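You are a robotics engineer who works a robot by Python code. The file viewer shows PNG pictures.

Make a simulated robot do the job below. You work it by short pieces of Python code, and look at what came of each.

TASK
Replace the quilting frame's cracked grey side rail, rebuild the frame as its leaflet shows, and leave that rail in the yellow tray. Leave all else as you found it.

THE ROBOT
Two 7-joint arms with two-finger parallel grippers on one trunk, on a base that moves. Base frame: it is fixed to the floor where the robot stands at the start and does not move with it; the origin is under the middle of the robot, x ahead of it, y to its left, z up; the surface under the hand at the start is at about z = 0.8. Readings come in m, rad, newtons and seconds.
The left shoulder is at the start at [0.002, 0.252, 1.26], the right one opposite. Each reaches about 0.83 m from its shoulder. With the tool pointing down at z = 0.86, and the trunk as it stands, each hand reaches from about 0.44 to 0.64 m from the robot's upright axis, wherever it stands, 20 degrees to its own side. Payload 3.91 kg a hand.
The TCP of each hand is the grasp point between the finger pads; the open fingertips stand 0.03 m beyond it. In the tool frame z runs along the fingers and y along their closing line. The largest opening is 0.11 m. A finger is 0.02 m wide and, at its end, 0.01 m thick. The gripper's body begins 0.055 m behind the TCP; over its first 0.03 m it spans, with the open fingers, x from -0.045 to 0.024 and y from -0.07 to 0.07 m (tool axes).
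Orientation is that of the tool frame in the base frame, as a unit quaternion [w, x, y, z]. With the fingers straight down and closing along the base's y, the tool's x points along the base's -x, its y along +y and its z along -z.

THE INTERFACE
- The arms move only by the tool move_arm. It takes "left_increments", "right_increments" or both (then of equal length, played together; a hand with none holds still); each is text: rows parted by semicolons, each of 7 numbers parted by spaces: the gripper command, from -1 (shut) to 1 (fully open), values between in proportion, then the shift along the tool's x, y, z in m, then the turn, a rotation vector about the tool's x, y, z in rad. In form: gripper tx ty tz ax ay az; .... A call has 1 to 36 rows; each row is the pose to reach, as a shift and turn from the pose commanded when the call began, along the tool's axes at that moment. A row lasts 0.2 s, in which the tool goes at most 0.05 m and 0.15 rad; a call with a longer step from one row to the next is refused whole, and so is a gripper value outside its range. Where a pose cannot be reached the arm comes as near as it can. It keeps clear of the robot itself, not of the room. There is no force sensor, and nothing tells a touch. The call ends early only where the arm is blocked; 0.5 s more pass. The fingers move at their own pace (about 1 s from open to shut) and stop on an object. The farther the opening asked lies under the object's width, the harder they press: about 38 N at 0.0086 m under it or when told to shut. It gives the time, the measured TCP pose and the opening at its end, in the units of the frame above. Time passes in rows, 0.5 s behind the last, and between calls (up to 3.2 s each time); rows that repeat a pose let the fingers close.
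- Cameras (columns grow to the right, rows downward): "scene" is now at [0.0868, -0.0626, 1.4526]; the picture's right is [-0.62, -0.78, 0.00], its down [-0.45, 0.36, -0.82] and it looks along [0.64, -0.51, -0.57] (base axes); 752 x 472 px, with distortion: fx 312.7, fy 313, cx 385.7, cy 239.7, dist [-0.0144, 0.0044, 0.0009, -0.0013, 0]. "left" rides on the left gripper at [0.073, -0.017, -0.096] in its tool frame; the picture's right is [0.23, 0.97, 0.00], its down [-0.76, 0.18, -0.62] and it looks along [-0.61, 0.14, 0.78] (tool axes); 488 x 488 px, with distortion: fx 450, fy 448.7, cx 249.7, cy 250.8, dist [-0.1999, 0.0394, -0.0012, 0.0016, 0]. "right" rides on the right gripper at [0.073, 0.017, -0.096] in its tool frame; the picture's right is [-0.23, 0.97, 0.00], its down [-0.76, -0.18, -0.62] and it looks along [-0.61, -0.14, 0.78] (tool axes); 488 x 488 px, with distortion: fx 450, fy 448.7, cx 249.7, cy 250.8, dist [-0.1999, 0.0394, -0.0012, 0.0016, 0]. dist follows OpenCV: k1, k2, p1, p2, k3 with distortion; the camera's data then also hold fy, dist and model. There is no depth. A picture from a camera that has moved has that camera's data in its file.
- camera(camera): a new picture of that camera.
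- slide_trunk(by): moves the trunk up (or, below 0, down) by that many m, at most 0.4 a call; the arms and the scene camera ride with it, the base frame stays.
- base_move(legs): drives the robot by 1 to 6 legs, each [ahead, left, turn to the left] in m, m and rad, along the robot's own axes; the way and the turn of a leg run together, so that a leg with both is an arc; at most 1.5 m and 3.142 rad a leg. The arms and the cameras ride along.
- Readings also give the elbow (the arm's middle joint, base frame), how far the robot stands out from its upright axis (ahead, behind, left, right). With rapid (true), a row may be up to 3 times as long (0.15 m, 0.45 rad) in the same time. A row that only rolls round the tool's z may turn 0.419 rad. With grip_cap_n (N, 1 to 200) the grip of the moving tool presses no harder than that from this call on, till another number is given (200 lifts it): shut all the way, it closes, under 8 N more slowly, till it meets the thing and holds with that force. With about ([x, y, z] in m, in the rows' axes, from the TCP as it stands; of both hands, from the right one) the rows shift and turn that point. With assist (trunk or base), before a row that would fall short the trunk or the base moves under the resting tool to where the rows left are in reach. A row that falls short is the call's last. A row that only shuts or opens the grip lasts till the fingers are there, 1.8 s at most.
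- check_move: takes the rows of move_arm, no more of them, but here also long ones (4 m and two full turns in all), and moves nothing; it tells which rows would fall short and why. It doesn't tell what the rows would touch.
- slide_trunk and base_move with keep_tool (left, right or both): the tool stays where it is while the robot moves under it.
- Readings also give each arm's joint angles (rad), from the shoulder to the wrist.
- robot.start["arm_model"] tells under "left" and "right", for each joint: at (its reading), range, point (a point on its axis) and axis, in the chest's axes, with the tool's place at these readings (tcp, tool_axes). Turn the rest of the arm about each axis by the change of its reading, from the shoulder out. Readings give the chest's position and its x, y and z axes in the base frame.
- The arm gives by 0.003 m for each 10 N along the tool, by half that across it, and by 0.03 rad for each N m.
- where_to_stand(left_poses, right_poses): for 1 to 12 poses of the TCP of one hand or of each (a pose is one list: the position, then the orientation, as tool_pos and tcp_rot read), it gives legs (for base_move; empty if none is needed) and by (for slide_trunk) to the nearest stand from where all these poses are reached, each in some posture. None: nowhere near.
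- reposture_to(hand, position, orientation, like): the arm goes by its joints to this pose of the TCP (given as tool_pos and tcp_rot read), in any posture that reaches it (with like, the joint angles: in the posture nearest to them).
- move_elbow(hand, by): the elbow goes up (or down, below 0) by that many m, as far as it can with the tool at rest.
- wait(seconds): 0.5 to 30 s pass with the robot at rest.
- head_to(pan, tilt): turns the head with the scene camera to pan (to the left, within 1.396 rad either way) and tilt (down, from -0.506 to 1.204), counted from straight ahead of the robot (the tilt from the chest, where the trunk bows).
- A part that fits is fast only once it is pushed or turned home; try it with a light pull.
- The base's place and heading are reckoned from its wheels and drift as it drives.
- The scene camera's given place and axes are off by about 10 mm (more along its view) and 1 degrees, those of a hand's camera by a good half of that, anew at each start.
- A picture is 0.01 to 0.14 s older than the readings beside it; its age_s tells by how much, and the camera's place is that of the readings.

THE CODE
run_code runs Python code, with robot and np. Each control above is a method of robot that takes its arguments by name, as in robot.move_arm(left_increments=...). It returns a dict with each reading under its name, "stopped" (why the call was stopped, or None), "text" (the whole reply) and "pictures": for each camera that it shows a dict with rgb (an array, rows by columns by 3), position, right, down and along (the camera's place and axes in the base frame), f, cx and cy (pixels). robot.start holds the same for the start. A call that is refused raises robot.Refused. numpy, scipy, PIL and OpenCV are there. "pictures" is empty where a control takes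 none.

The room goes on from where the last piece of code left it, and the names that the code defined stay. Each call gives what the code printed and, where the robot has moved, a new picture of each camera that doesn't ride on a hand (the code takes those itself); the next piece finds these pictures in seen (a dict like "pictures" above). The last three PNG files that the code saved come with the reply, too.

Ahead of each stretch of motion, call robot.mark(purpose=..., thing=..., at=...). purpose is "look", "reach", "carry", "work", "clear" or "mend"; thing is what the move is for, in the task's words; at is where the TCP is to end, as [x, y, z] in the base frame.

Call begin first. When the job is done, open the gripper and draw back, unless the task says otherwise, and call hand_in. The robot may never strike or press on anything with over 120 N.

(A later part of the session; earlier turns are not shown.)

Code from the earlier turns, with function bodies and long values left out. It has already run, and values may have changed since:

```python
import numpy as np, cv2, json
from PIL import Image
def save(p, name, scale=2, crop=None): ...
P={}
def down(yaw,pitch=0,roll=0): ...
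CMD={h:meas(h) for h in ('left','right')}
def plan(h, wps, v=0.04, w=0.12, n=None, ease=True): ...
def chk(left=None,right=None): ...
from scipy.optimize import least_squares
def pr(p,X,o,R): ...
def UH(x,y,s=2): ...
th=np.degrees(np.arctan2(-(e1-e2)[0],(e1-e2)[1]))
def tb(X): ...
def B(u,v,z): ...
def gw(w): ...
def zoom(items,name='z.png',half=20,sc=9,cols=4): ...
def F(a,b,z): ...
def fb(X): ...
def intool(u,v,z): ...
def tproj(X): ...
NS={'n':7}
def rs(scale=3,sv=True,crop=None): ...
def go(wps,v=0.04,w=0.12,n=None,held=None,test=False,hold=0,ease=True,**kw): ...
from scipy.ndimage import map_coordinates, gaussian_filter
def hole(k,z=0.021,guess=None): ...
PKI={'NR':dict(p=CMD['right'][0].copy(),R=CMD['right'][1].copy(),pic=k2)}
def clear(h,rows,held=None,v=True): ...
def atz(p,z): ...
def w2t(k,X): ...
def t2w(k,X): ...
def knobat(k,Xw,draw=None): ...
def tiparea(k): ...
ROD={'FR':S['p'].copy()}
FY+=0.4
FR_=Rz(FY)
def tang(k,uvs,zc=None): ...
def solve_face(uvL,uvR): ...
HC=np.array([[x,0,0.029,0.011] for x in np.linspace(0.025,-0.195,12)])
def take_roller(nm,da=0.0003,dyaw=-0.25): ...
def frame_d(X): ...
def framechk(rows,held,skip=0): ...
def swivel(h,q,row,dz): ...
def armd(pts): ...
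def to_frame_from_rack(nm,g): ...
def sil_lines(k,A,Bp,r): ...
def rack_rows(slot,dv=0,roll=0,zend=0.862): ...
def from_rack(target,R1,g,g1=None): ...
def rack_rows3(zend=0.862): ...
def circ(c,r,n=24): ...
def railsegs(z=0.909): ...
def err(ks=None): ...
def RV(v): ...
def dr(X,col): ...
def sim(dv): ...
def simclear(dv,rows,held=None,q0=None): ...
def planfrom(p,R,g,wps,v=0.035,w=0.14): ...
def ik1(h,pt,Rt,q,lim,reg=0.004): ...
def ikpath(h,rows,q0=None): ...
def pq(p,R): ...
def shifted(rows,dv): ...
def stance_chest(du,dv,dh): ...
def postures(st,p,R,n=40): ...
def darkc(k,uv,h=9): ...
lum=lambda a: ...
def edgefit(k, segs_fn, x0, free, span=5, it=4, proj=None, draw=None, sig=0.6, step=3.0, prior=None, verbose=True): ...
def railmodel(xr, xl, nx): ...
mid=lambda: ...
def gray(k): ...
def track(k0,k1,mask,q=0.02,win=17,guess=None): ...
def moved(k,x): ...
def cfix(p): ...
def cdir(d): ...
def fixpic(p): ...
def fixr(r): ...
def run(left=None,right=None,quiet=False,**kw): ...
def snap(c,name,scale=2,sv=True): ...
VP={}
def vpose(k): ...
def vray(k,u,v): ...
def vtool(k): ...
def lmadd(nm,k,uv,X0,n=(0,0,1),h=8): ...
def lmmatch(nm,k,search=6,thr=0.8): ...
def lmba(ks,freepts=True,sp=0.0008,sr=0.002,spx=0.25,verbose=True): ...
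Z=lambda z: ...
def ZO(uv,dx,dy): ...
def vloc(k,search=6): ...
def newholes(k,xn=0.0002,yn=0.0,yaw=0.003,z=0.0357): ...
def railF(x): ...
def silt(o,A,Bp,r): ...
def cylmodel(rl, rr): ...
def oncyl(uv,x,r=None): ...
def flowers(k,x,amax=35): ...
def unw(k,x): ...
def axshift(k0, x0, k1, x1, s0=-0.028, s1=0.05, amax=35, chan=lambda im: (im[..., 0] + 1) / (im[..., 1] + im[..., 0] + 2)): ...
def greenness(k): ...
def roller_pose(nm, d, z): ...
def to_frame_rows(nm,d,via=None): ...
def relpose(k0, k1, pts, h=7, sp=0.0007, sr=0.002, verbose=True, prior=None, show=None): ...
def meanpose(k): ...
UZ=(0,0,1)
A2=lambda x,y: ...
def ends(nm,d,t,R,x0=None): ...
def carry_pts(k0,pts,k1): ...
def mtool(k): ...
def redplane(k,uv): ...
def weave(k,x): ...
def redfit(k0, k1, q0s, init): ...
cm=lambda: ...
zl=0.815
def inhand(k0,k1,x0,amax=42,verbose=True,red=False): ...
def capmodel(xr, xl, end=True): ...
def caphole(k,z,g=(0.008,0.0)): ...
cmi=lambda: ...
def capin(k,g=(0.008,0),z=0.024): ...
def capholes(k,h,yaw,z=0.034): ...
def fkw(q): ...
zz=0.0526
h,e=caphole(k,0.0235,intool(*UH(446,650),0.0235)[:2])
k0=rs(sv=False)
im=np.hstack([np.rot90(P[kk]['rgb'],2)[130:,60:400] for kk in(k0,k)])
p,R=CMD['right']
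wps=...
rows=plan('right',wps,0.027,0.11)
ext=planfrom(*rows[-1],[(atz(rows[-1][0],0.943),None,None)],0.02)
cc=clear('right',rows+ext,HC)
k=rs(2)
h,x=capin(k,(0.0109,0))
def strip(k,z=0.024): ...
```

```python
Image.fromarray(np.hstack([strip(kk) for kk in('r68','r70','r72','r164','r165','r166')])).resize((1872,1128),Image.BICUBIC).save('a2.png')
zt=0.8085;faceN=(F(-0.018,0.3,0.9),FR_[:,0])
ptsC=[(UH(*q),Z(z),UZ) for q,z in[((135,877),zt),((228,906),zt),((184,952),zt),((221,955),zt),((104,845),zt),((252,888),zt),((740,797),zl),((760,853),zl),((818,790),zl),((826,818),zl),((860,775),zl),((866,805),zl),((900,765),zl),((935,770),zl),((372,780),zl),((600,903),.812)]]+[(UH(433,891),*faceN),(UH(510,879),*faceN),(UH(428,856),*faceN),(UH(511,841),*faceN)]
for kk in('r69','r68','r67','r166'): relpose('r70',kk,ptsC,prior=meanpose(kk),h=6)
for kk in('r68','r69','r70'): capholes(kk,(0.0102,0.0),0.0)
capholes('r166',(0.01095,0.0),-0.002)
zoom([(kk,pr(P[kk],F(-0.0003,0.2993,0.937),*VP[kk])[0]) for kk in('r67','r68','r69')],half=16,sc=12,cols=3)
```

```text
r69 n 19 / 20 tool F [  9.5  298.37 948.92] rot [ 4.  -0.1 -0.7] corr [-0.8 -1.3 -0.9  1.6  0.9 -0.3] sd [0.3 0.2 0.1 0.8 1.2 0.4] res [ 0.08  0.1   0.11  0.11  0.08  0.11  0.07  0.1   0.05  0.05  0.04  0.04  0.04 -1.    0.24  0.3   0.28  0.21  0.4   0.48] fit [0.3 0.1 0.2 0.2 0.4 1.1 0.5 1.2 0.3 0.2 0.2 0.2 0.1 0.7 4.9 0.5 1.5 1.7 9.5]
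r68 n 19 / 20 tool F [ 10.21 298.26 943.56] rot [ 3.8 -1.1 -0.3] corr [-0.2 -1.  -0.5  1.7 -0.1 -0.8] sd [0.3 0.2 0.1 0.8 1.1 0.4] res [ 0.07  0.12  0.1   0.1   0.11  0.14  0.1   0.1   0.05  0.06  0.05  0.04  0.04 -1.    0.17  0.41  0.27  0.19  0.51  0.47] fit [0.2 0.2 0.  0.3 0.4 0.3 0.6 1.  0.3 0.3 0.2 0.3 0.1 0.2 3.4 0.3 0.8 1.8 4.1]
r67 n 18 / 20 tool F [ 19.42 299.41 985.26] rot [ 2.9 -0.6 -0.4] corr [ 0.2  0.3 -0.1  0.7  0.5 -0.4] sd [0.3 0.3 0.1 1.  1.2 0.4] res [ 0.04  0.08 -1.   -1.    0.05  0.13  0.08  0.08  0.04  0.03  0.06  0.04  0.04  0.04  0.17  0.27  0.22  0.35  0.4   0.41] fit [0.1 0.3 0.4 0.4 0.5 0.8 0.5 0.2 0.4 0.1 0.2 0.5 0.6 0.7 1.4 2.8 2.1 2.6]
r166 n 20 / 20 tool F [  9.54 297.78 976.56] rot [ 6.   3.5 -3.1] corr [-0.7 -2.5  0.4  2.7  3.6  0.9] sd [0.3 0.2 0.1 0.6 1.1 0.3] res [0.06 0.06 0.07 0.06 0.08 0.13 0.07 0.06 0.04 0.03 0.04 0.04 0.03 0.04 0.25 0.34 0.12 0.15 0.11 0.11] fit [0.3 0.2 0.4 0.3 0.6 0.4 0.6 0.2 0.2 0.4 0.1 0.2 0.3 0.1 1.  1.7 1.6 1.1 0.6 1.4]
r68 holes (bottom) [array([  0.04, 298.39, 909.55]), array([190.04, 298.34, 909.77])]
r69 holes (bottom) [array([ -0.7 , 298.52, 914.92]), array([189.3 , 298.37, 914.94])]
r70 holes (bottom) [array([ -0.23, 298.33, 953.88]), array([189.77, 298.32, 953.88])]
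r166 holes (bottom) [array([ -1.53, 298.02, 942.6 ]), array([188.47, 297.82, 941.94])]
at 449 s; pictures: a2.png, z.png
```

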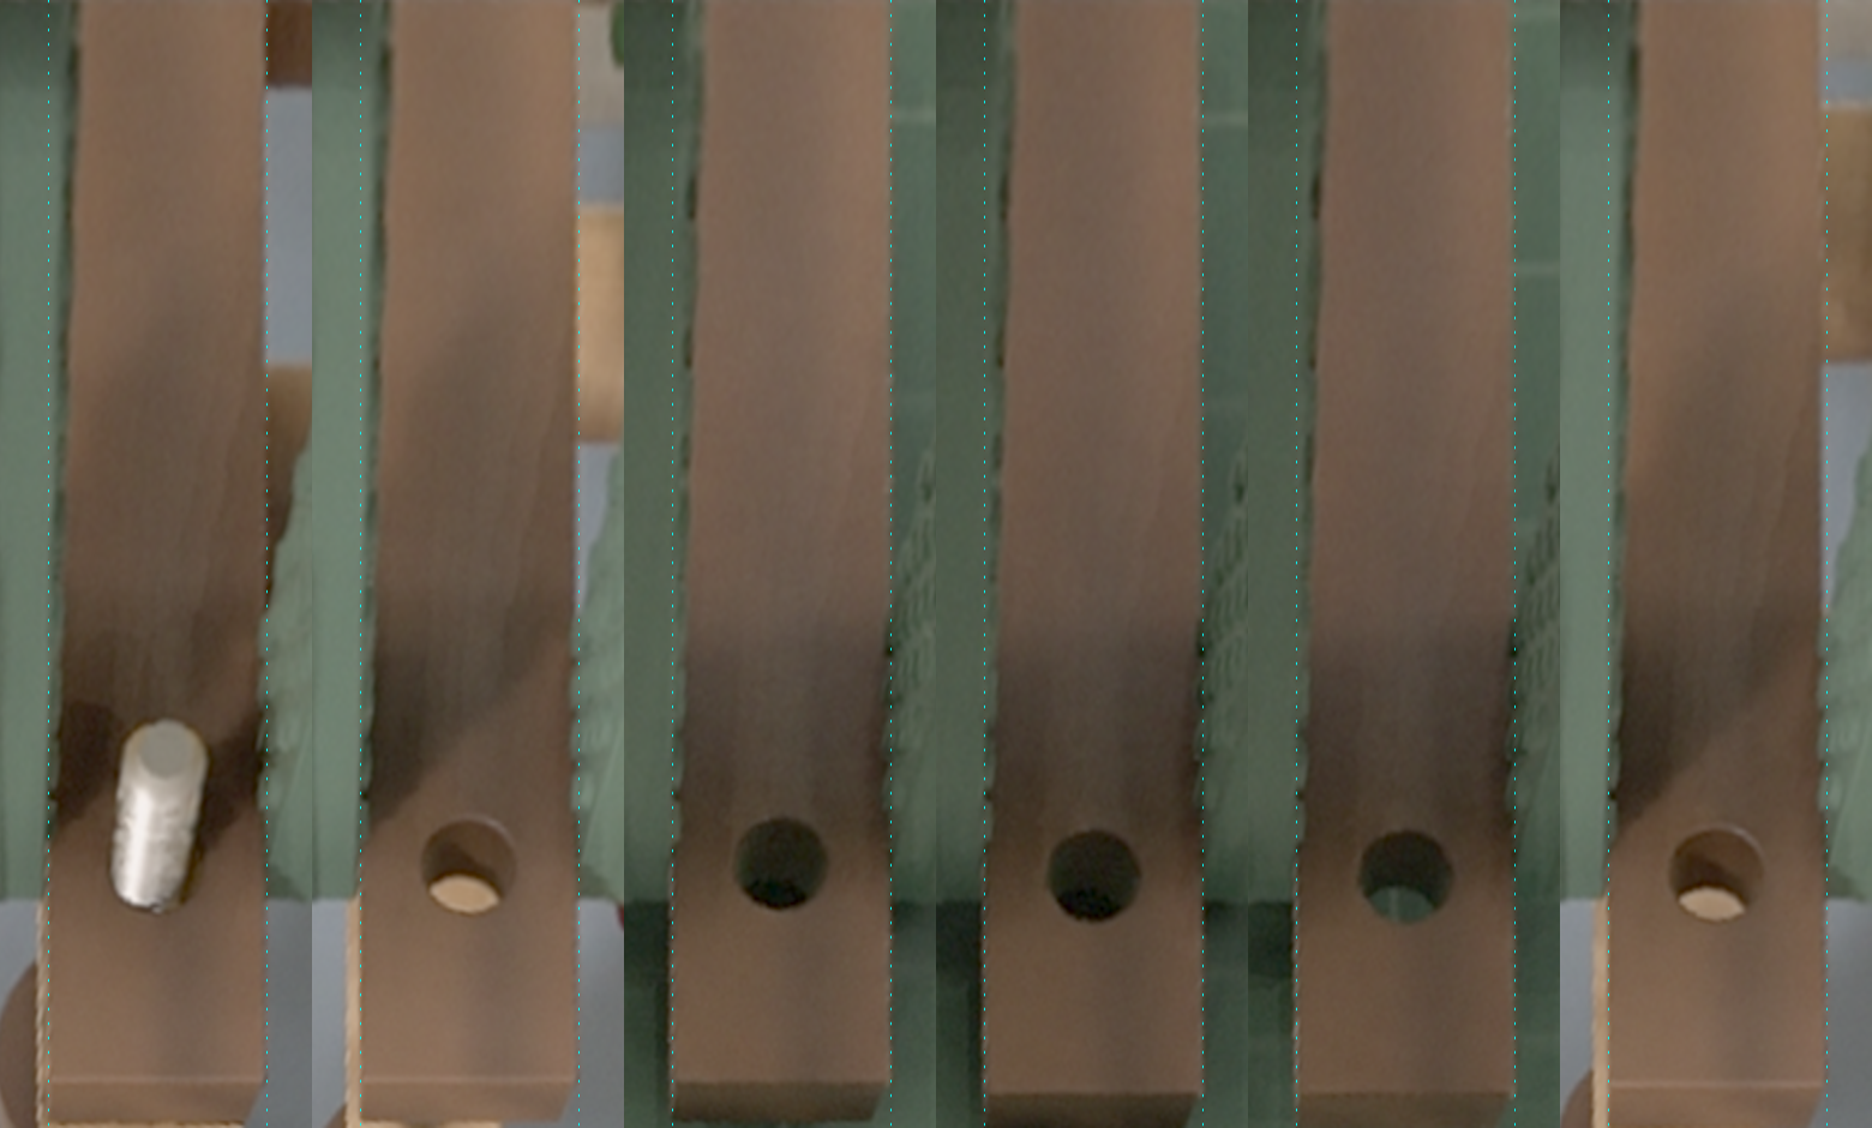

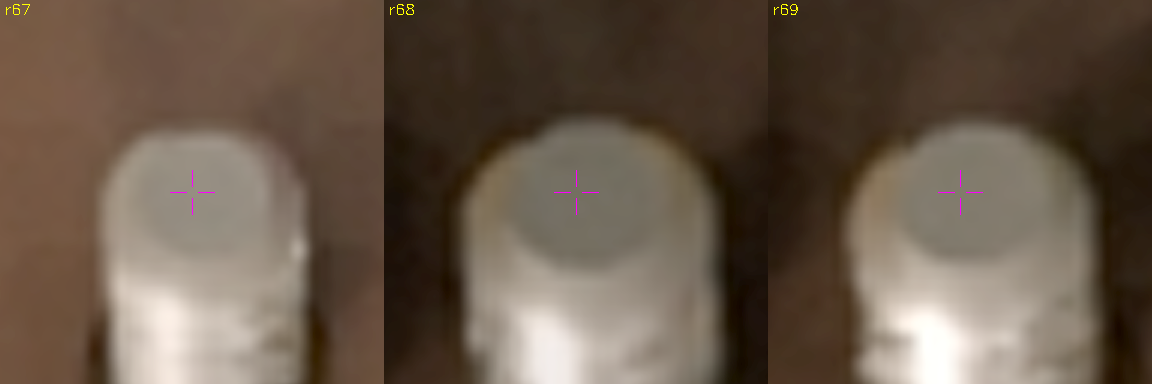

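```python
def arc(cx,z,r,a0,a1,n=8):
    a=np.radians(np.linspace(a0,a1,n+1));X=np.c_[cx+r*np.cos(a),r*np.sin(a),0*a+z];return list(zip(X[:-1],X[1:]))
def capfull(x):
    Rr=RV([0,x[4],x[3]]);hw=0.0091
    S=[([-0.07,-hw,0],[-0.027,-hw,0]),([0.005,-hw,0],[0.017,-hw,0]),([0.008,hw,0],[0.017,hw,0]),([0.018,-0.008,0],[0.018,0.008,0]),([0.018,-0.008,0.01],[0.018,0.004,0.01])]+arc(0,0,0.00395,-50,70)+arc(0,0.01,0.00395,150,225,6)
    return [(x[:3]+Rr@np.array(a),x[:3]+Rr@np.array(b)) for a,b in S]
for kk,g in(('r70',0.0102),('r166',0.0108)):
    edgefit(kk,capfull,[g,0,0.024,0,0],[0,1,2,3,4],span=2.5,step=1,draw='a.png' if kk=='r70' else 'b.png',prior=lambda z:[(z[2]-0.024)/0.004])
zoom([('s13',(365,290))],half=40,sc=10,cols=1)
```

```text
r70 fit [ 10.11   0.04  23.75  -4.2  -12.96] rms 0.29 px sd [0.11 0.03 0.27 0.83 3.99]
r166 fit [10.61  0.03 24.08 -4.33 19.09] rms 0.26 px sd [0.1  0.03 0.25 0.84 3.31]
at 449 s; pictures: a.png, b.png, z.png
```

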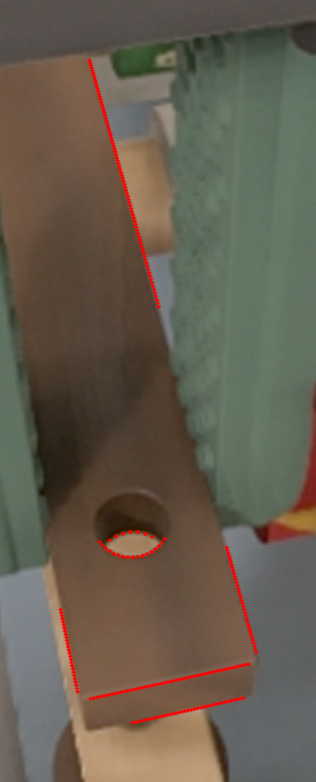

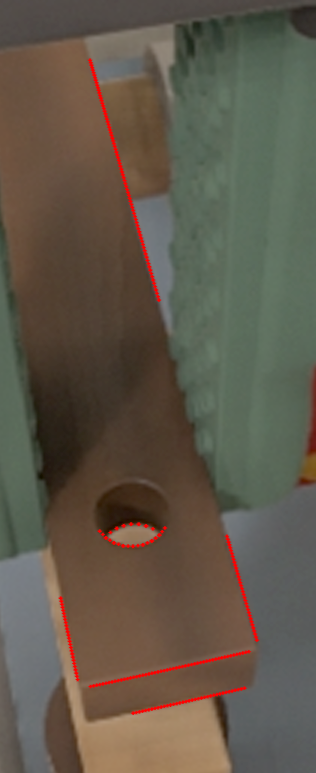

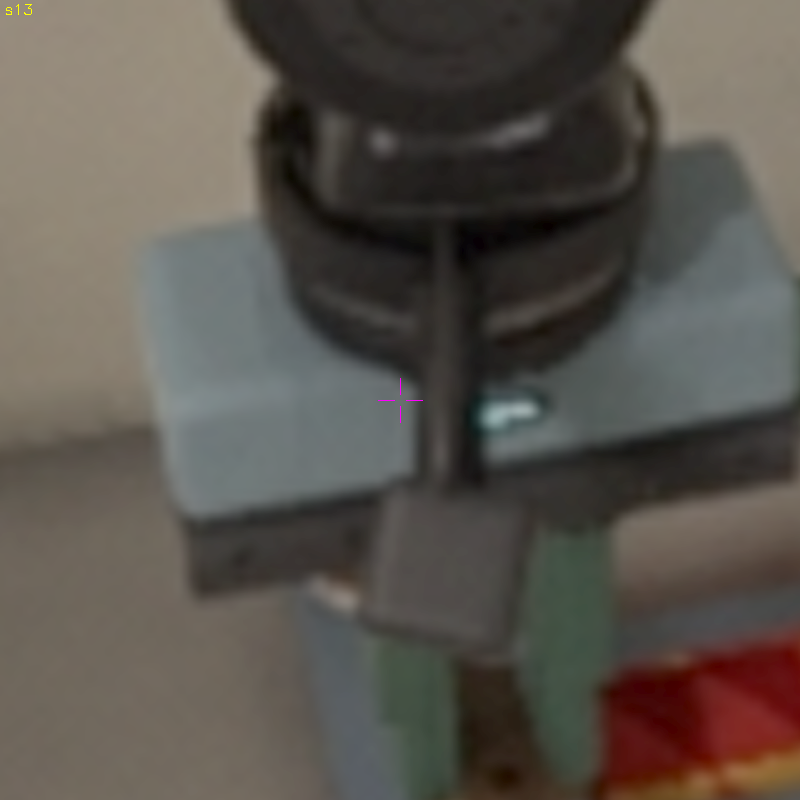

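```python
p,R=CMD['right'];p=p+FR_@np.array([0.0012,0.0010,0]);R=RV([0,0,0.001])@R
r=run(right=[(atz(p,z),R,-1) for z in(0.977,0.9765,0.975,0.9735,0.9725)]);k=rs(sv=False)
def leftcap(k):
    relpose('r70',k,ptsC,prior=meanpose(k),h=6,verbose=False);x=edgefit(k,capfull,[0.0106,0,0.024,-0.004,0.015],[0,1,2,3,4],span=2.5,step=1,prior=lambda z:[(z[2]-0.024)/0.004]);capholes(k,(0.01095,0.0),0.0);return x
x=leftcap(k)
```

```text
t 450.2 None right F [0.011  0.3011 0.9726] dpF [-1.2  0.8  0.1] drF [ 0.   0.  -1.4] w 0.0165 q [-0.76  2.34  0.27  1.99  1.8  -0.73  1.37] elb [ 0.688 -0.224  1.389] chz 1.2619
r167 cam-tool F [0.0114 0.3018 0.9719] dpF [-0.8  1.5 -0.6] drF [ 1.1 -1.4 -2. ]
r167 fit [10.67  0.05 23.92 -3.73 19.39] rms 0.34 px sd [0.1  0.03 0.27 0.88 3.42]
r167 holes (bottom) [array([  0.26, 299.07, 938.78]), array([190.25, 299.01, 937.27])]
at 450 s; pictures: scene
```

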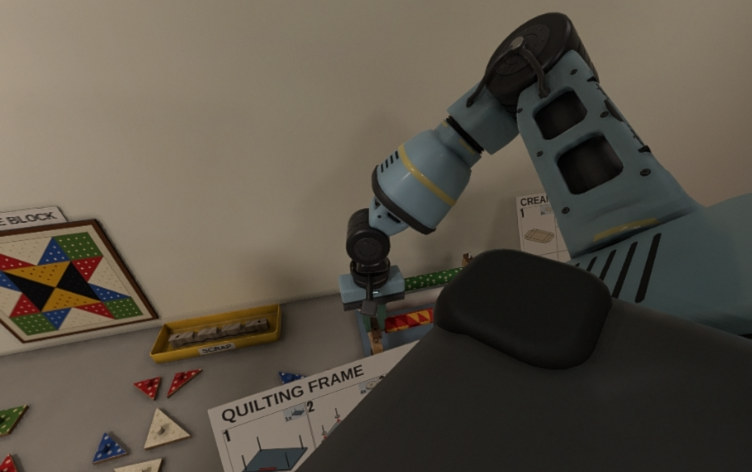

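```python
p=p+FR_@np.array([-0.0003,0,0])
r=go([(atz(p,0.9625),None,None)],v=0.003,held=HC);k=rs(sv=False);x=leftcap(k)
im=np.hstack([np.rot90(P[kk]['rgb'],2)[150:420,130:330] for kk in('r167',k)]);save(np.clip((im/255.)**0.55*255,0,255).astype(np.uint8),'a.png',4)
```

```text
clear hand 0.044@4 arm 0.099@4 held 0.154@0 wall 0.211 ikerr 0.0000 n=5 q [-0.79  2.35  0.28  1.98  1.78 -0.71  1.38] elb [ 0.694 -0.22   1.382]
t 451.4 None right F [0.0105 0.2985 0.9627] dpF [-1.4 -1.8  0.2] drF [ 0.   0.  -1.4] w 0.0165 q [-0.79  2.34  0.27  1.98  1.78 -0.71  1.38] elb [ 0.693 -0.221  1.381] chz 1.2619
r168 cam-tool F [0.0111 0.3016 0.9625] dpF [-0.8  1.3  0. ] drF [ 0.8  1.  -2. ]
r168 fit [10.6   0.03 24.13 -3.44 15.28] rms 0.39 px sd [0.15 0.05 0.41 1.13 4.69]
r168 holes (bottom) [array([  0.15, 299.03, 929.  ]), array([190.14, 299.09, 927.64])]
at 451 s; pictures: scene, a.png
```

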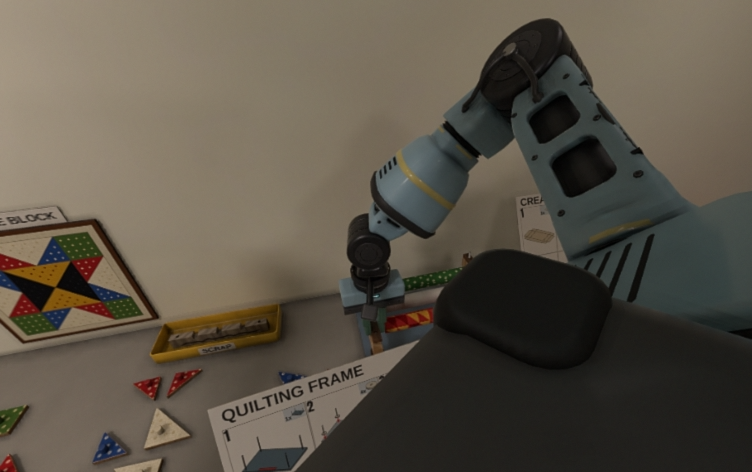

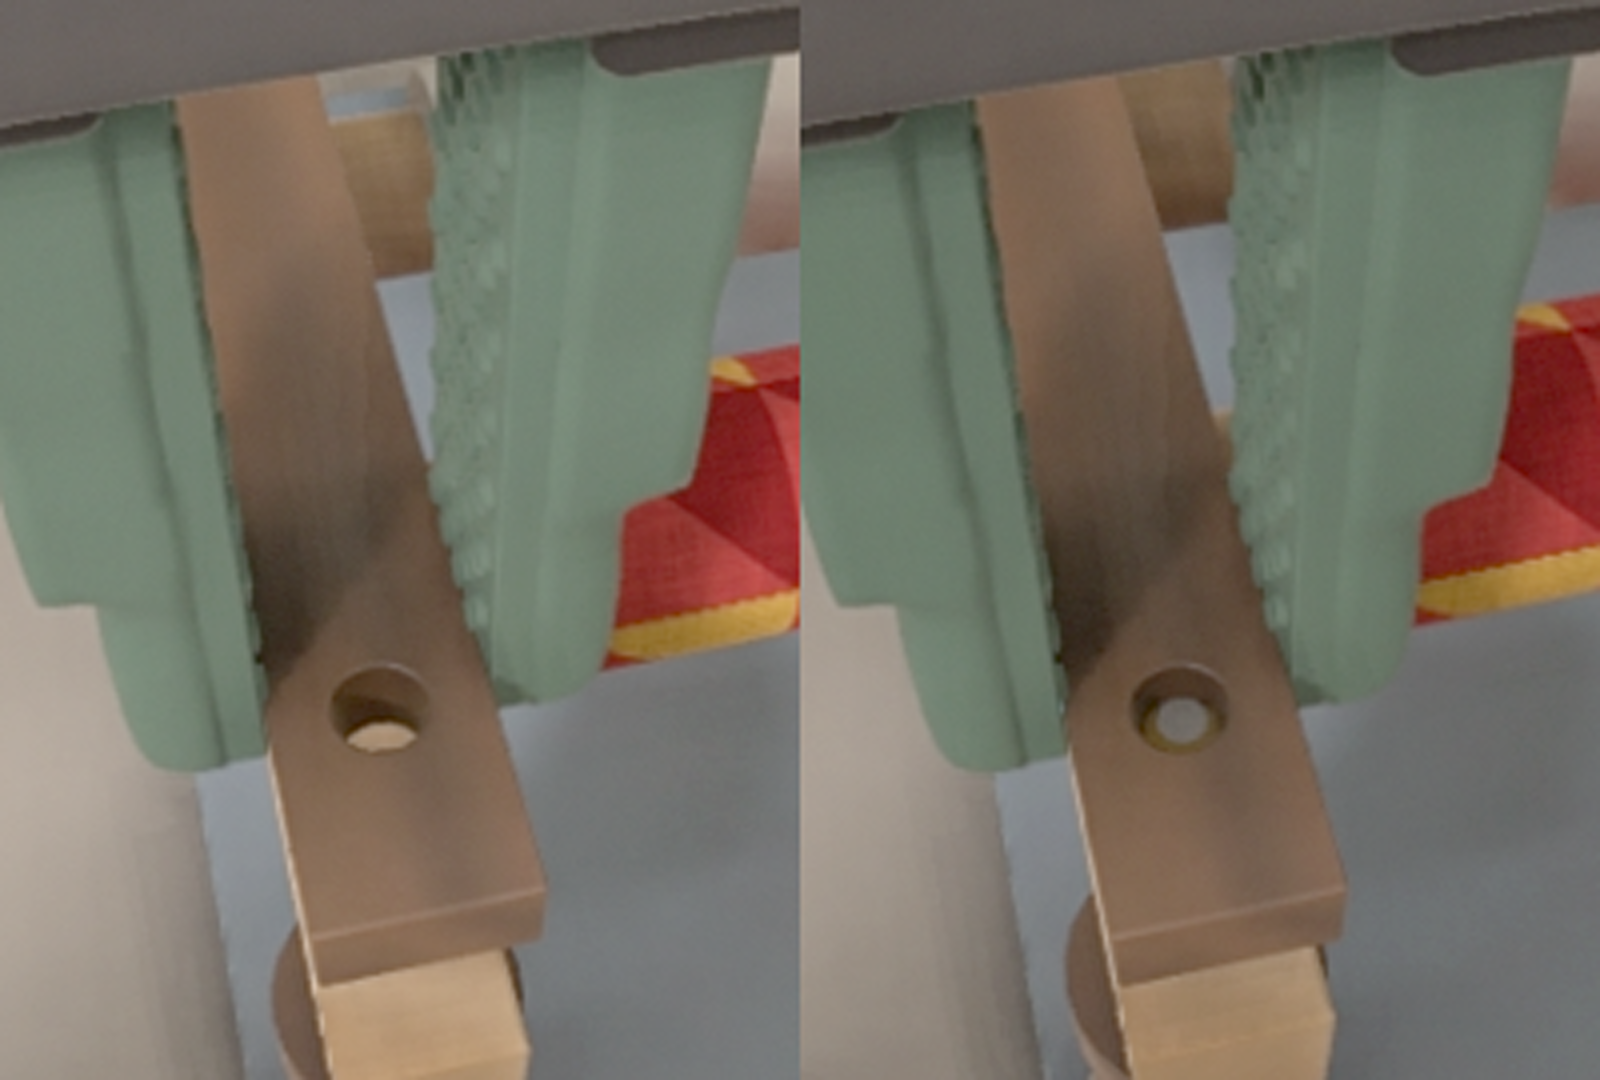

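```python
r=go([(atz(p,0.9440),None,None)],v=0.004,held=HC);k=rs(sv=False)
robot.mark(purpose="clear", thing="left cap strip", at=atz(p,0.985).tolist())
r=run(right=[(*CMD['right'],gw(0.027))]);k2=rs(sv=False)
im=np.hstack([np.rot90(P[kk]['rgb'],2)[150:460,130:330] for kk in('r68',k,k2)]);save(np.clip((im/255.)**0.55*255,0,255).astype(np.uint8),'a.png',3.2)
print({n:(tb(PKI[n]['p']).round(4).tolist(),round(np.degrees(np.arctan2(-PKI[n]['R'][1,0],-PKI[n]['R'][0,0]))-th,1)) for n in('NR','FR','FL','NL')})
print({n:fb(v).round(4) for n,v in ROD.items()})
for kk in ['r%d'%i for i in range(9,60)]:
    if 'cmd' in P[kk]: print(kk,fb(P[kk]['cmd'][0]).round(4),round(np.degrees(np.arctan2(-P[kk]['cmd'][1][1,0],-P[kk]['cmd'][1][0,0]))-th),P[kk]['rd']['right_width'],np.round(P[kk]['rd']['right_joint angles'],1)[4:])
```

```text
clear hand 0.044@0 arm 0.090@5 held 0.159@0 wall 0.211 ikerr 0.0000 n=6 q [-0.85  2.36  0.28  1.95  1.76 -0.67  1.4 ] elb [ 0.7   -0.211  1.372]
t 453.0 None right F [0.0116 0.3013 0.9463] dpF [-0.3  1.   2.3] drF [ -0.5 -12.2  -1.4] w 0.0165 q [-0.84  2.37  0.27  1.96  1.73 -0.66  1.43] elb [ 0.699 -0.209  1.374] chz 1.262
r169 cam-tool F [0.0109 0.3014 0.9448] dpF [-1.   1.1  0.8] drF [  1.  -13.4  -2.4]
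t 453.6 None right F [0.0104 0.3009 0.9432] dpF [-1.5  0.6 -0.8] drF [ 0.8 -6.  -3.4] w 0.0269 q [-0.85  2.36  0.27  1.96  1.74 -0.66  1.42] elb [ 0.698 -0.21   1.375] chz 1.2619
r170 cam-tool F [0.0115 0.3006 0.9437] dpF [-0.4  0.3 -0.3] drF [ 4.1 -5.5 -1.8]
{'NR': ([0.69, -0.462, 0.835], np.float64(0.0)), 'FR': ([0.726, -0.462, 0.8358], np.float64(0.0)), 'FL': ([0.762, -0.462, 0.8328], np.float64(0.0)), 'NL': ([0.798, -0.462, 0.8328], np.float64(0.0))}
{'FR': array([0.19  , 0.0001, 0.9615]), 'NL': array([0.0004, 0.2998, 0.9612]), 'FL': array([0.1902, 0.2998, 0.958 ])}
r9 [ 0.0222 -0.001   0.963 ] -9 0.0265 [ 1.3 -1.5  0.7]
r10 [ 0.0222 -0.001   0.967 ] -9 0.0259 [ 1.3 -1.6  0.7]
r11 [ 0.0222 -0.001   0.9605] 51 0.0253 [ 1.3 -1.6 -0.4]
r12 [ 0.0222 -0.001   0.961 ] 171 0.0253 [ 1.3 -1.5 -2.4]
r13 [ 0.0222 -0.001   0.961 ] 186 0.0253 [ 1.3 -1.5 -2.7]
r14 [ 0.0222 -0.001   0.9595] 186 0.037 [ 1.3 -1.5 -2.7]
r15 [ 0.0222 -0.001   0.9595] 6 0.037 [ 1.1 -1.8  0.4]
r16 [ 0.0222 -0.001   0.9595] -114 0.037 [ 1.1 -1.7  2.4]
r17 [ 0.0227 -0.002   0.9635] 186 0.0265 [ 1.3 -1.5 -2.7]
r21 [-0.0084 -0.0029  0.9642] 190 0.0249 [ 1.3 -1.6 -2.8]
r22 [-0.0054 -0.0022  0.9862] 190 0.0249 [ 1.3 -1.6 -2.8]
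r23 [-0.0655 -0.1371  0.872 ] 0 0.0249 [ 0.8 -1.7 -0.1]
r24 [-0.0655 -0.1371  0.838 ] 0 0.0249 [ 0.8 -1.6 -0.2]
r25 [-0.0655 -0.1371  0.835 ] 0 0.0249 [ 0.8 -1.6 -0.2]
r26 [-0.0655 -0.1371  0.835 ] 0 0.0379 [ 0.8 -1.6 -0.2]
r27 [0.0233 0.0229 1.11  ] 0 0.0702 [ 1.5 -1.9  0.7]
r28 [0.1908 0.0006 1.    ] -100 0.0418 [ 1.8 -1.2  2. ]
r29 [ 0.1908 -0.0006  0.9575] -98 0.0382 [ 2.1 -1.1  1.9]
r30 [0.19   0.0001 0.9612] 134 0.0248 [ 2.  -1.1 -2.1]
r31 [0.19   0.0001 0.9618] 134 0.0262 [ 2.  -1.1 -2.1]
r32 [0.19   0.0001 0.9625] 134 0.027 [ 2.  -1.1 -2.1]
r33 [0.19   0.0001 0.9631] 134 0.0257 [ 2.  -1.1 -2.1]
r34 [0.19   0.0001 0.9638] 134 0.0253 [ 2.  -1.1 -2.1]
r35 [0.19   0.0001 0.9645] 134 0.0266 [ 2.  -1.1 -2.1]
r36 [-0.0295 -0.1379  0.8358] 0 0.0266 [ 0.9 -1.6 -0.1]
r37 [-0.0295 -0.1379  0.8358] 0 0.0373 [ 0.9 -1.6 -0.1]
r38 [0.0021 0.3007 1.    ] -70 0.0425 [ 1.6 -1.1  2.7]
r39 [0.0004 0.3    0.9575] -75 0.0385 [ 1.6 -0.9  2.8]
r40 [0.0004 0.2998 0.9614] -105 0.0252 [ 1.6 -0.9 -2.9]
r41 [0.0004 0.2998 0.9623] -105 0.0266 [ 1.6 -0.9 -3. ]
r42 [0.0004 0.2998 0.9632] -105 0.0264 [ 1.6 -1.  -3. ]
r43 [0.0004 0.2998 0.9642] -105 0.0249 [ 1.6 -0.9 -3. ]
r44 [ 0.0065 -0.1388  0.8355] 0 0.0002 [ 0.9 -1.5 -0.1]
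r45 [-0.0624 -0.0051  1.13  ] 0 0.1094 [ 1.6 -2.   0.6]
r46 [0.1906 0.2987 1.    ] -95 0.042 [ 2.  -1.1  2.5]
r47 [0.1909 0.2998 0.954 ] -103 0.0382 [ 2.2 -1.   2.5]
r48 [0.1902 0.2998 0.9547] 137 0.0258 [ 2.1 -1.  -1.6]
r49 [0.1902 0.2998 0.9553] 137 0.0251 [ 2.2 -1.  -1.7]
r50 [0.1902 0.2998 0.956 ] 137 0.0268 [ 2.2 -1.  -1.6]
r51 [0.1902 0.2998 0.9567] 137 0.0264 [ 2.1 -1.  -1.6]
r52 [0.1902 0.2998 0.9573] 137 0.0249 [ 2.1 -1.  -1.6]
r53 [0.1902 0.2998 0.961 ] 137 0.0266 [ 2.1 -1.  -1.6]
r54 [0.1902 0.2998 0.985 ] 137 0.0266 [ 2.1 -1.  -1.6]
r55 [ 0.0065 -0.1388  0.8328] 0 0.0266 [ 2.3 -0.5 -0.1]
r56 [ 0.0065 -0.1388  0.8328] 0 0.0376 [ 2.3 -0.5 -0.1]
r57 [ 0.013 -0.     0.985] 1 0.0298 [ 2.3 -0.5  0.3]
r58 [0.008  0.0002 0.9405] 1 0.0298 [ 2.2 -0.4  0.3]
r59 [0.008  0.0002 0.9405] 1 0.0176 [ 2.2 -0.4  0.3]
at 454 s; pictures: scene, a.png
```

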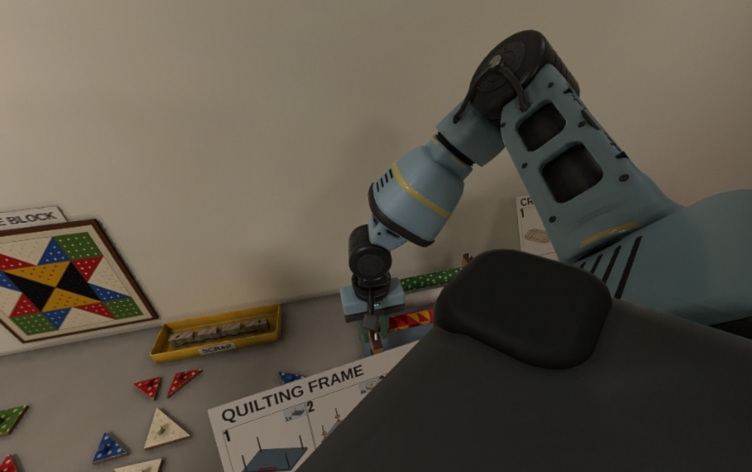

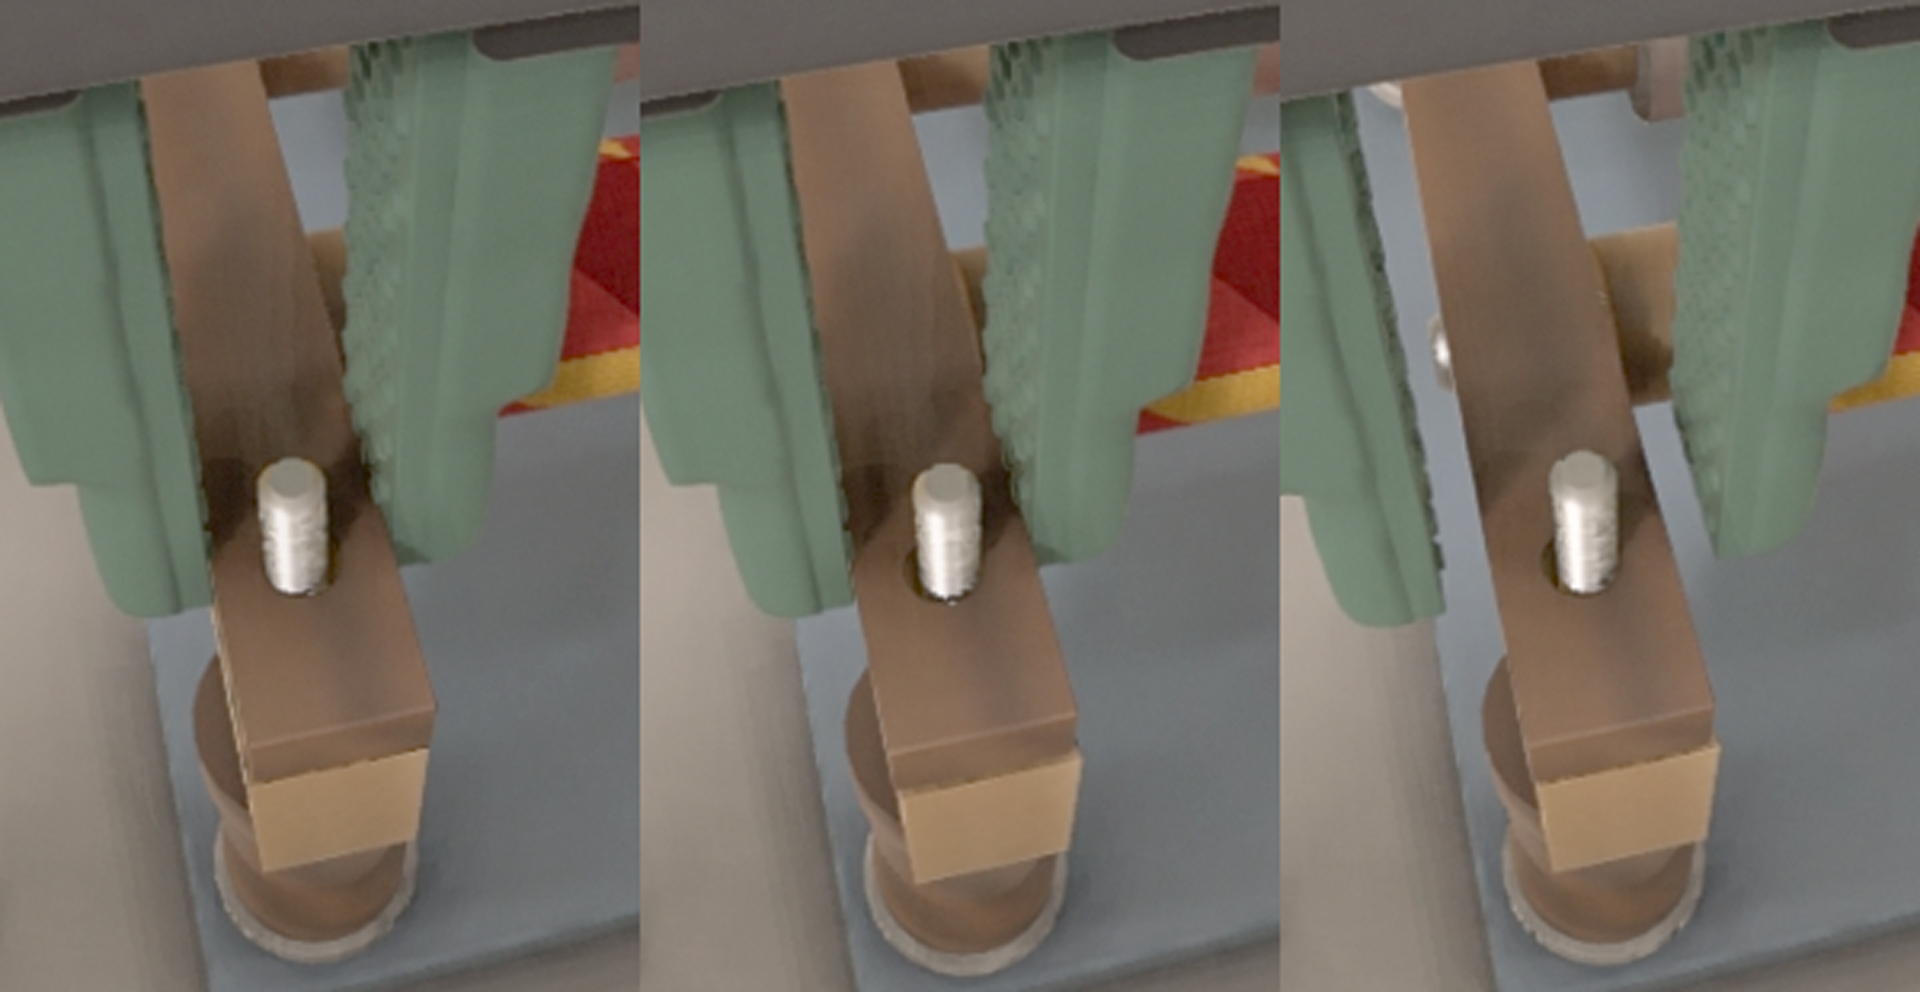

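```python
NUT={n:atz(PKI[n]['p'],0.8138) for n in('NR','FR','FL','NL')};NUT['NR']=B(0.688,-0.462,0.8138)
def to_nut(n,via):
    X=NUT[n];robot.mark(purpose="reach", thing="brass thumb nut", at=atz(X,0.8328).tolist())
    r=go(via+[(atz(X,0.91),down(th),gw(0.038)),(atz(X,0.868),None,None)],v=0.035,w=0.14);k=rs(sv=False);X2,yf,xt=knobat(k,X);return X2,yf,xt
p=CMD['right'][0]
X2,yf,xt=to_nut('NR',[(atz(p,0.985),None,None),(B(0.755,-0.20,1.0),down(th),gw(0.038)),(B(0.73,-0.37,0.99),None,None),(B(0.695,-0.445,0.95),None,None)]);print(yf-th)
snap('scene','s14',sv=False);zoom([('s14',(366,295)),('s14',(470,255))],half=32,sc=10,cols=2)
save(np.clip((np.rot90(P['r%d'%(NS['n']-1)]['rgb'],2)/255.)**0.7*255,0,255).astype(np.uint8),'b.png',1.6)
```

```text
clear hand 0.028@7 arm 0.099@0 held 9.000@0 wall 0.211 ikerr 0.0000 n=18 q [ 0.5   1.91 -1.63  1.67  2.16 -0.4  -0.02] elb [ 0.554 -0.434  1.335]
t 457.7 None right F [-0.0697 -0.1376  0.8675] dpF [-2.2 -0.6 -0.5] drF [ 0.  0. -1.] w 0.0377 q [ 0.55  1.9  -1.66  1.67  2.12 -0.41  0.  ] elb [ 0.549 -0.437  1.332] chz 1.2628
r171 cam-tool F [-0.0695 -0.1368  0.8667] dpF [-2.   0.3 -1.3] drF [ 0.7 -1.4 -2.9]
r171 sil [0.4 1. ] hole [1.  1.2 3.3] z 0.0529 dphi 10.0 e 0.63 0.036 tb [ 0.685  -0.4606  0.8138]
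-10.183721760906197
at 458 s; pictures: scene, z.png, b.png
```

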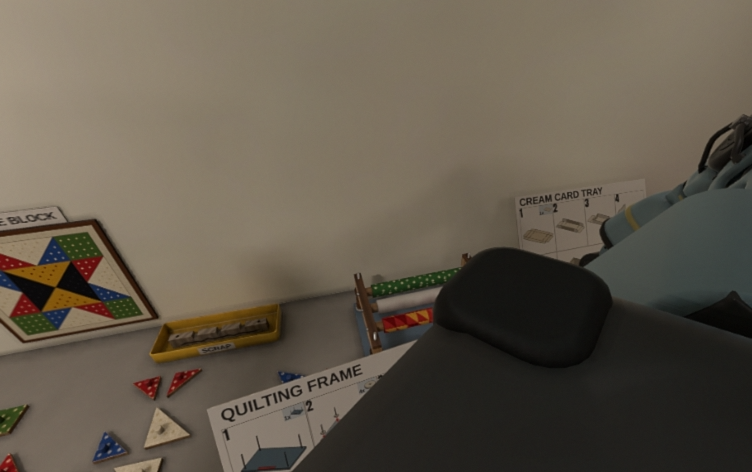

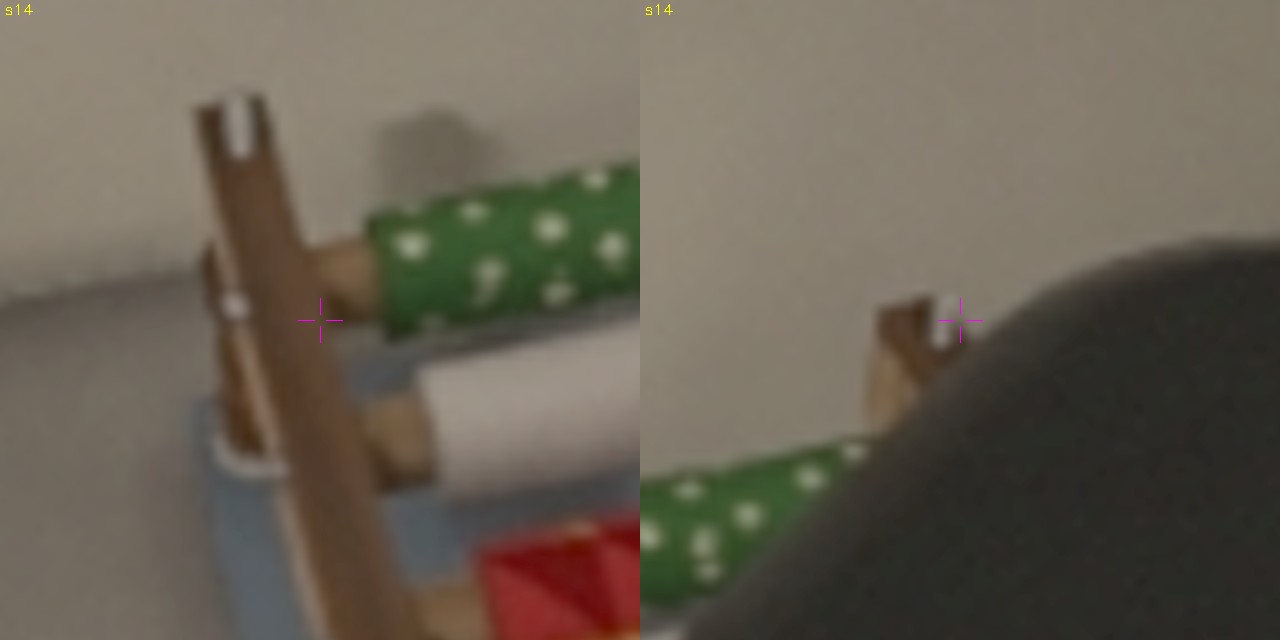

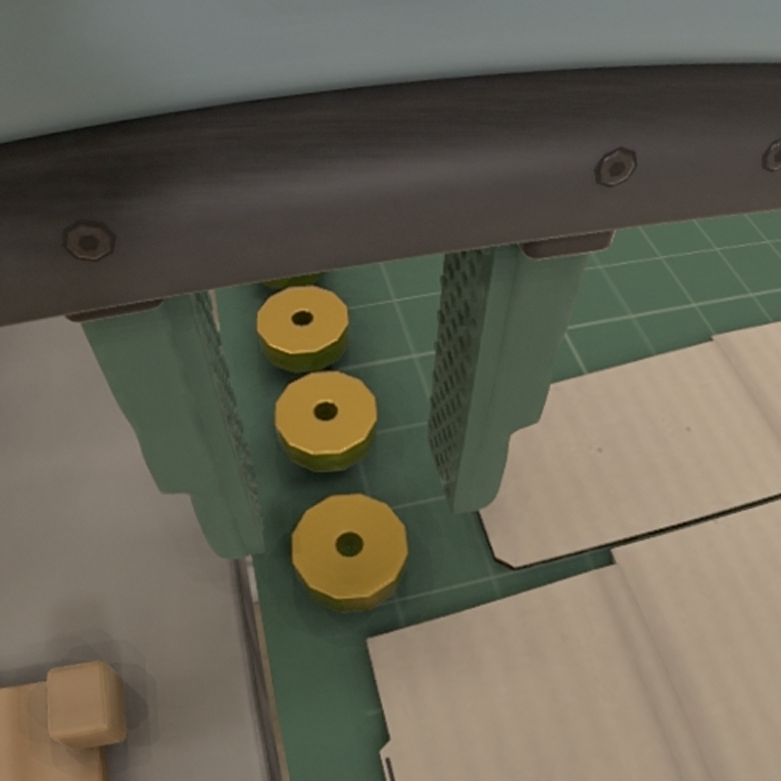

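```python
import inspect
k=rs(2);print(knobat(k,NUT['NR']))
```

```text
r172 cam-tool F [-0.0695 -0.1368  0.8667] dpF [-2.   0.3 -1.3] drF [ 0.7 -1.4 -2.9]
r172 sil [0.4 1.1] hole [1.  1.2 3.3] z 0.0529 dphi 3.6 e 0.56 0.037 tb [ 0.685  -0.4606  0.8138]
(array([ 0.5336, -0.6298,  0.8138]), np.float64(-19.53289882198383), array([0.001 , 0.0012, 0.0529]))
at 458 s; pictures: r172.png
```

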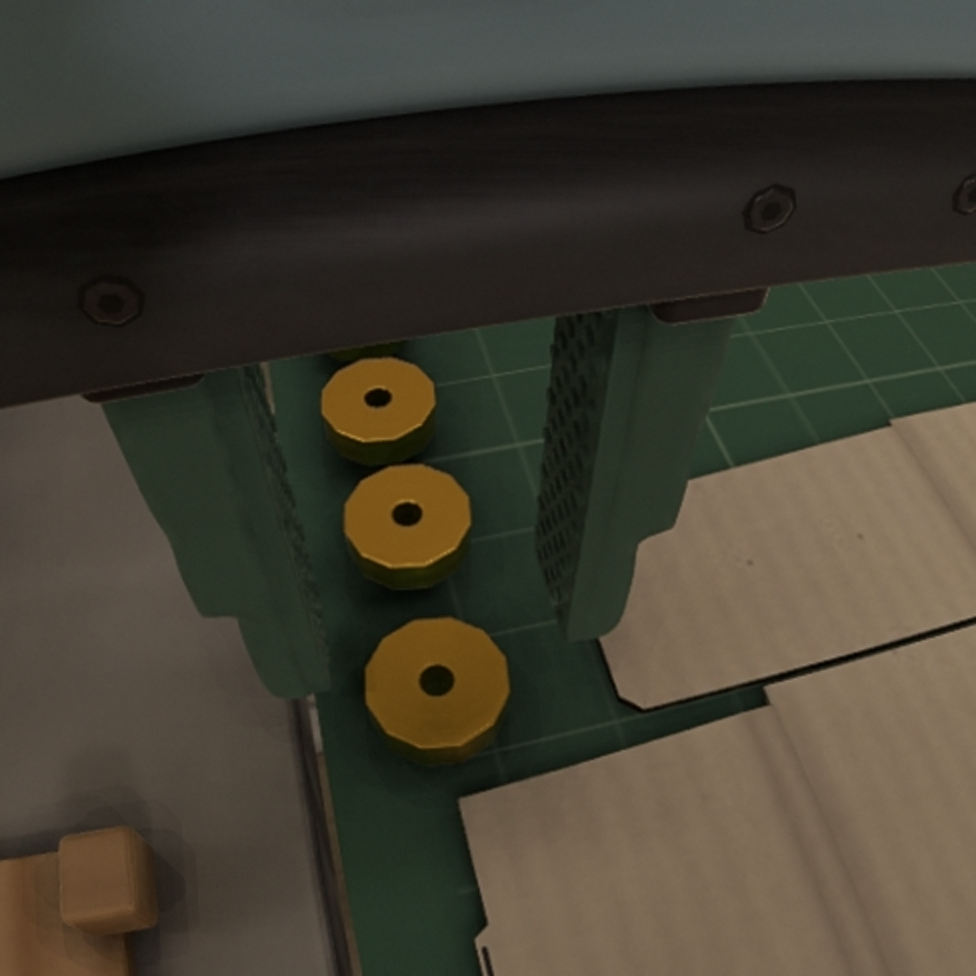

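```python
def fittop(k,h,z,draw=None,r0=0.0135):
    # top face polygon: brightness falls off outward everywhere
    a=P[k]['rgb'].astype(float);im=gaussian_filter(a[...,0]-0.7*a[...,2],0.5)
    angs=np.radians(np.arange(0,360,2.));rr=np.linspace(0.0112,0.0152,81)
    X=np.stack([h[0]+np.outer(np.cos(angs),rr),h[1]+np.outer(np.sin(angs),rr),np.full((len(angs),81),z)],-1)
    uv=tproj(X.reshape(-1,3));pf=map_coordinates(im,[uv[:,1],uv[:,0]],order=3).reshape(len(angs),81);g=-np.gradient(pf,axis=1);j=g.argmax(1);wt=g.max(1);wt=np.clip(wt/np.median(wt),0,1)
    E=X[np.arange(len(angs)),j,:2];res=[]
    for ph in np.arange(0,30,5.):
        def f(y):
            d=E-y[:2];an=np.degrees(np.arctan2(d[:,1],d[:,0]));b=np.radians((an-y[3])%30-15)
            return wt*(np.linalg.norm(d,axis=1)*np.cos(b)-y[2])*1e3
        s=least_squares(f,[h[0],h[1],0.013,ph],loss='cauchy',f_scale=0.08,x_scale=[1e-3,1e-3,1e-3,3]);res.append((s.cost,s.x,np.median(abs(s.fun))))
    res.sort(key=lambda r:r[0]);x=res[0][1].copy();x[3]%=30
    print('top fit',(x[:3]*1e3).round(2),'vertex phase %.1f'%x[3],'dphi %.1f'%(x[3]%30-15),'med %.3f'%res[0][2],[round(r[0],2) for r in res])
    if draw:
        an=np.radians(x[3]+30*np.arange(12));R_=x[2]/np.cos(np.radians(15));V=np.c_[x[0]+R_*np.cos(an),x[1]+R_*np.sin(an),np.full(12,z)]
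        cc=tproj([x[0],x[1],z])[0];u0,v0=(487-cc).astype(int)-65;img=np.rot90(P[k]['rgb'],2)[max(v0,0):v0+130,max(u0,0):u0+130];img=cv2.resize(np.ascontiguousarray(img),None,fx=6,fy=6,interpolation=cv2.INTER_CUBIC)
        for q in (487-tproj(V)-[max(u0,0),max(v0,0)]+.5)*6-.5: cv2.circle(img,(int(q[0]),int(q[1])),2,(255,0,255),-1)
        Image.fromarray(img).save(draw)
    return x
x=fittop('r172',xt,xt[2],'a.png');x=fittop('r171',xt,xt[2])
for n in ['FR','FL']:
    g=w2t('r172',NUT[n]);h,e=hole('r172',g[2],guess=tproj(g)[0]);print(n,tb(t2w('r172',[h[0],h[1],g[2]])));fittop('r172',h,g[2])
```

```text
top fit [ 1.01  1.16 13.61] vertex phase 22.8 dphi 7.8 med 0.022 [np.float64(0.08), np.float64(0.08), np.float64(0.08), np.float64(0.08), np.float64(0.08), np.float64(0.08)]
top fit [ 1.01  1.16 13.62] vertex phase 22.8 dphi 7.8 med 0.024 [np.float64(0.1), np.float64(0.1), np.float64(0.1), np.float64(0.1), np.float64(0.1), np.float64(0.1)]
FR [ 0.7251 -0.4623  0.8138]
top fit [-39.08  -0.4   13.66] vertex phase 23.1 dphi 8.1 med 0.051 [np.float64(0.3), np.float64(0.3), np.float64(0.3), np.float64(0.3), np.float64(0.3), np.float64(0.3)]
FL [ 0.7609 -0.4616  0.8138]
top fit [-74.84   0.35  13.67] vertex phase 21.7 dphi 6.7 med 0.057 [np.float64(0.39), np.float64(0.39), np.float64(0.39), np.float64(0.39), np.float64(0.39), np.float64(0.39)]
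at 458 s; pictures: a.png
```

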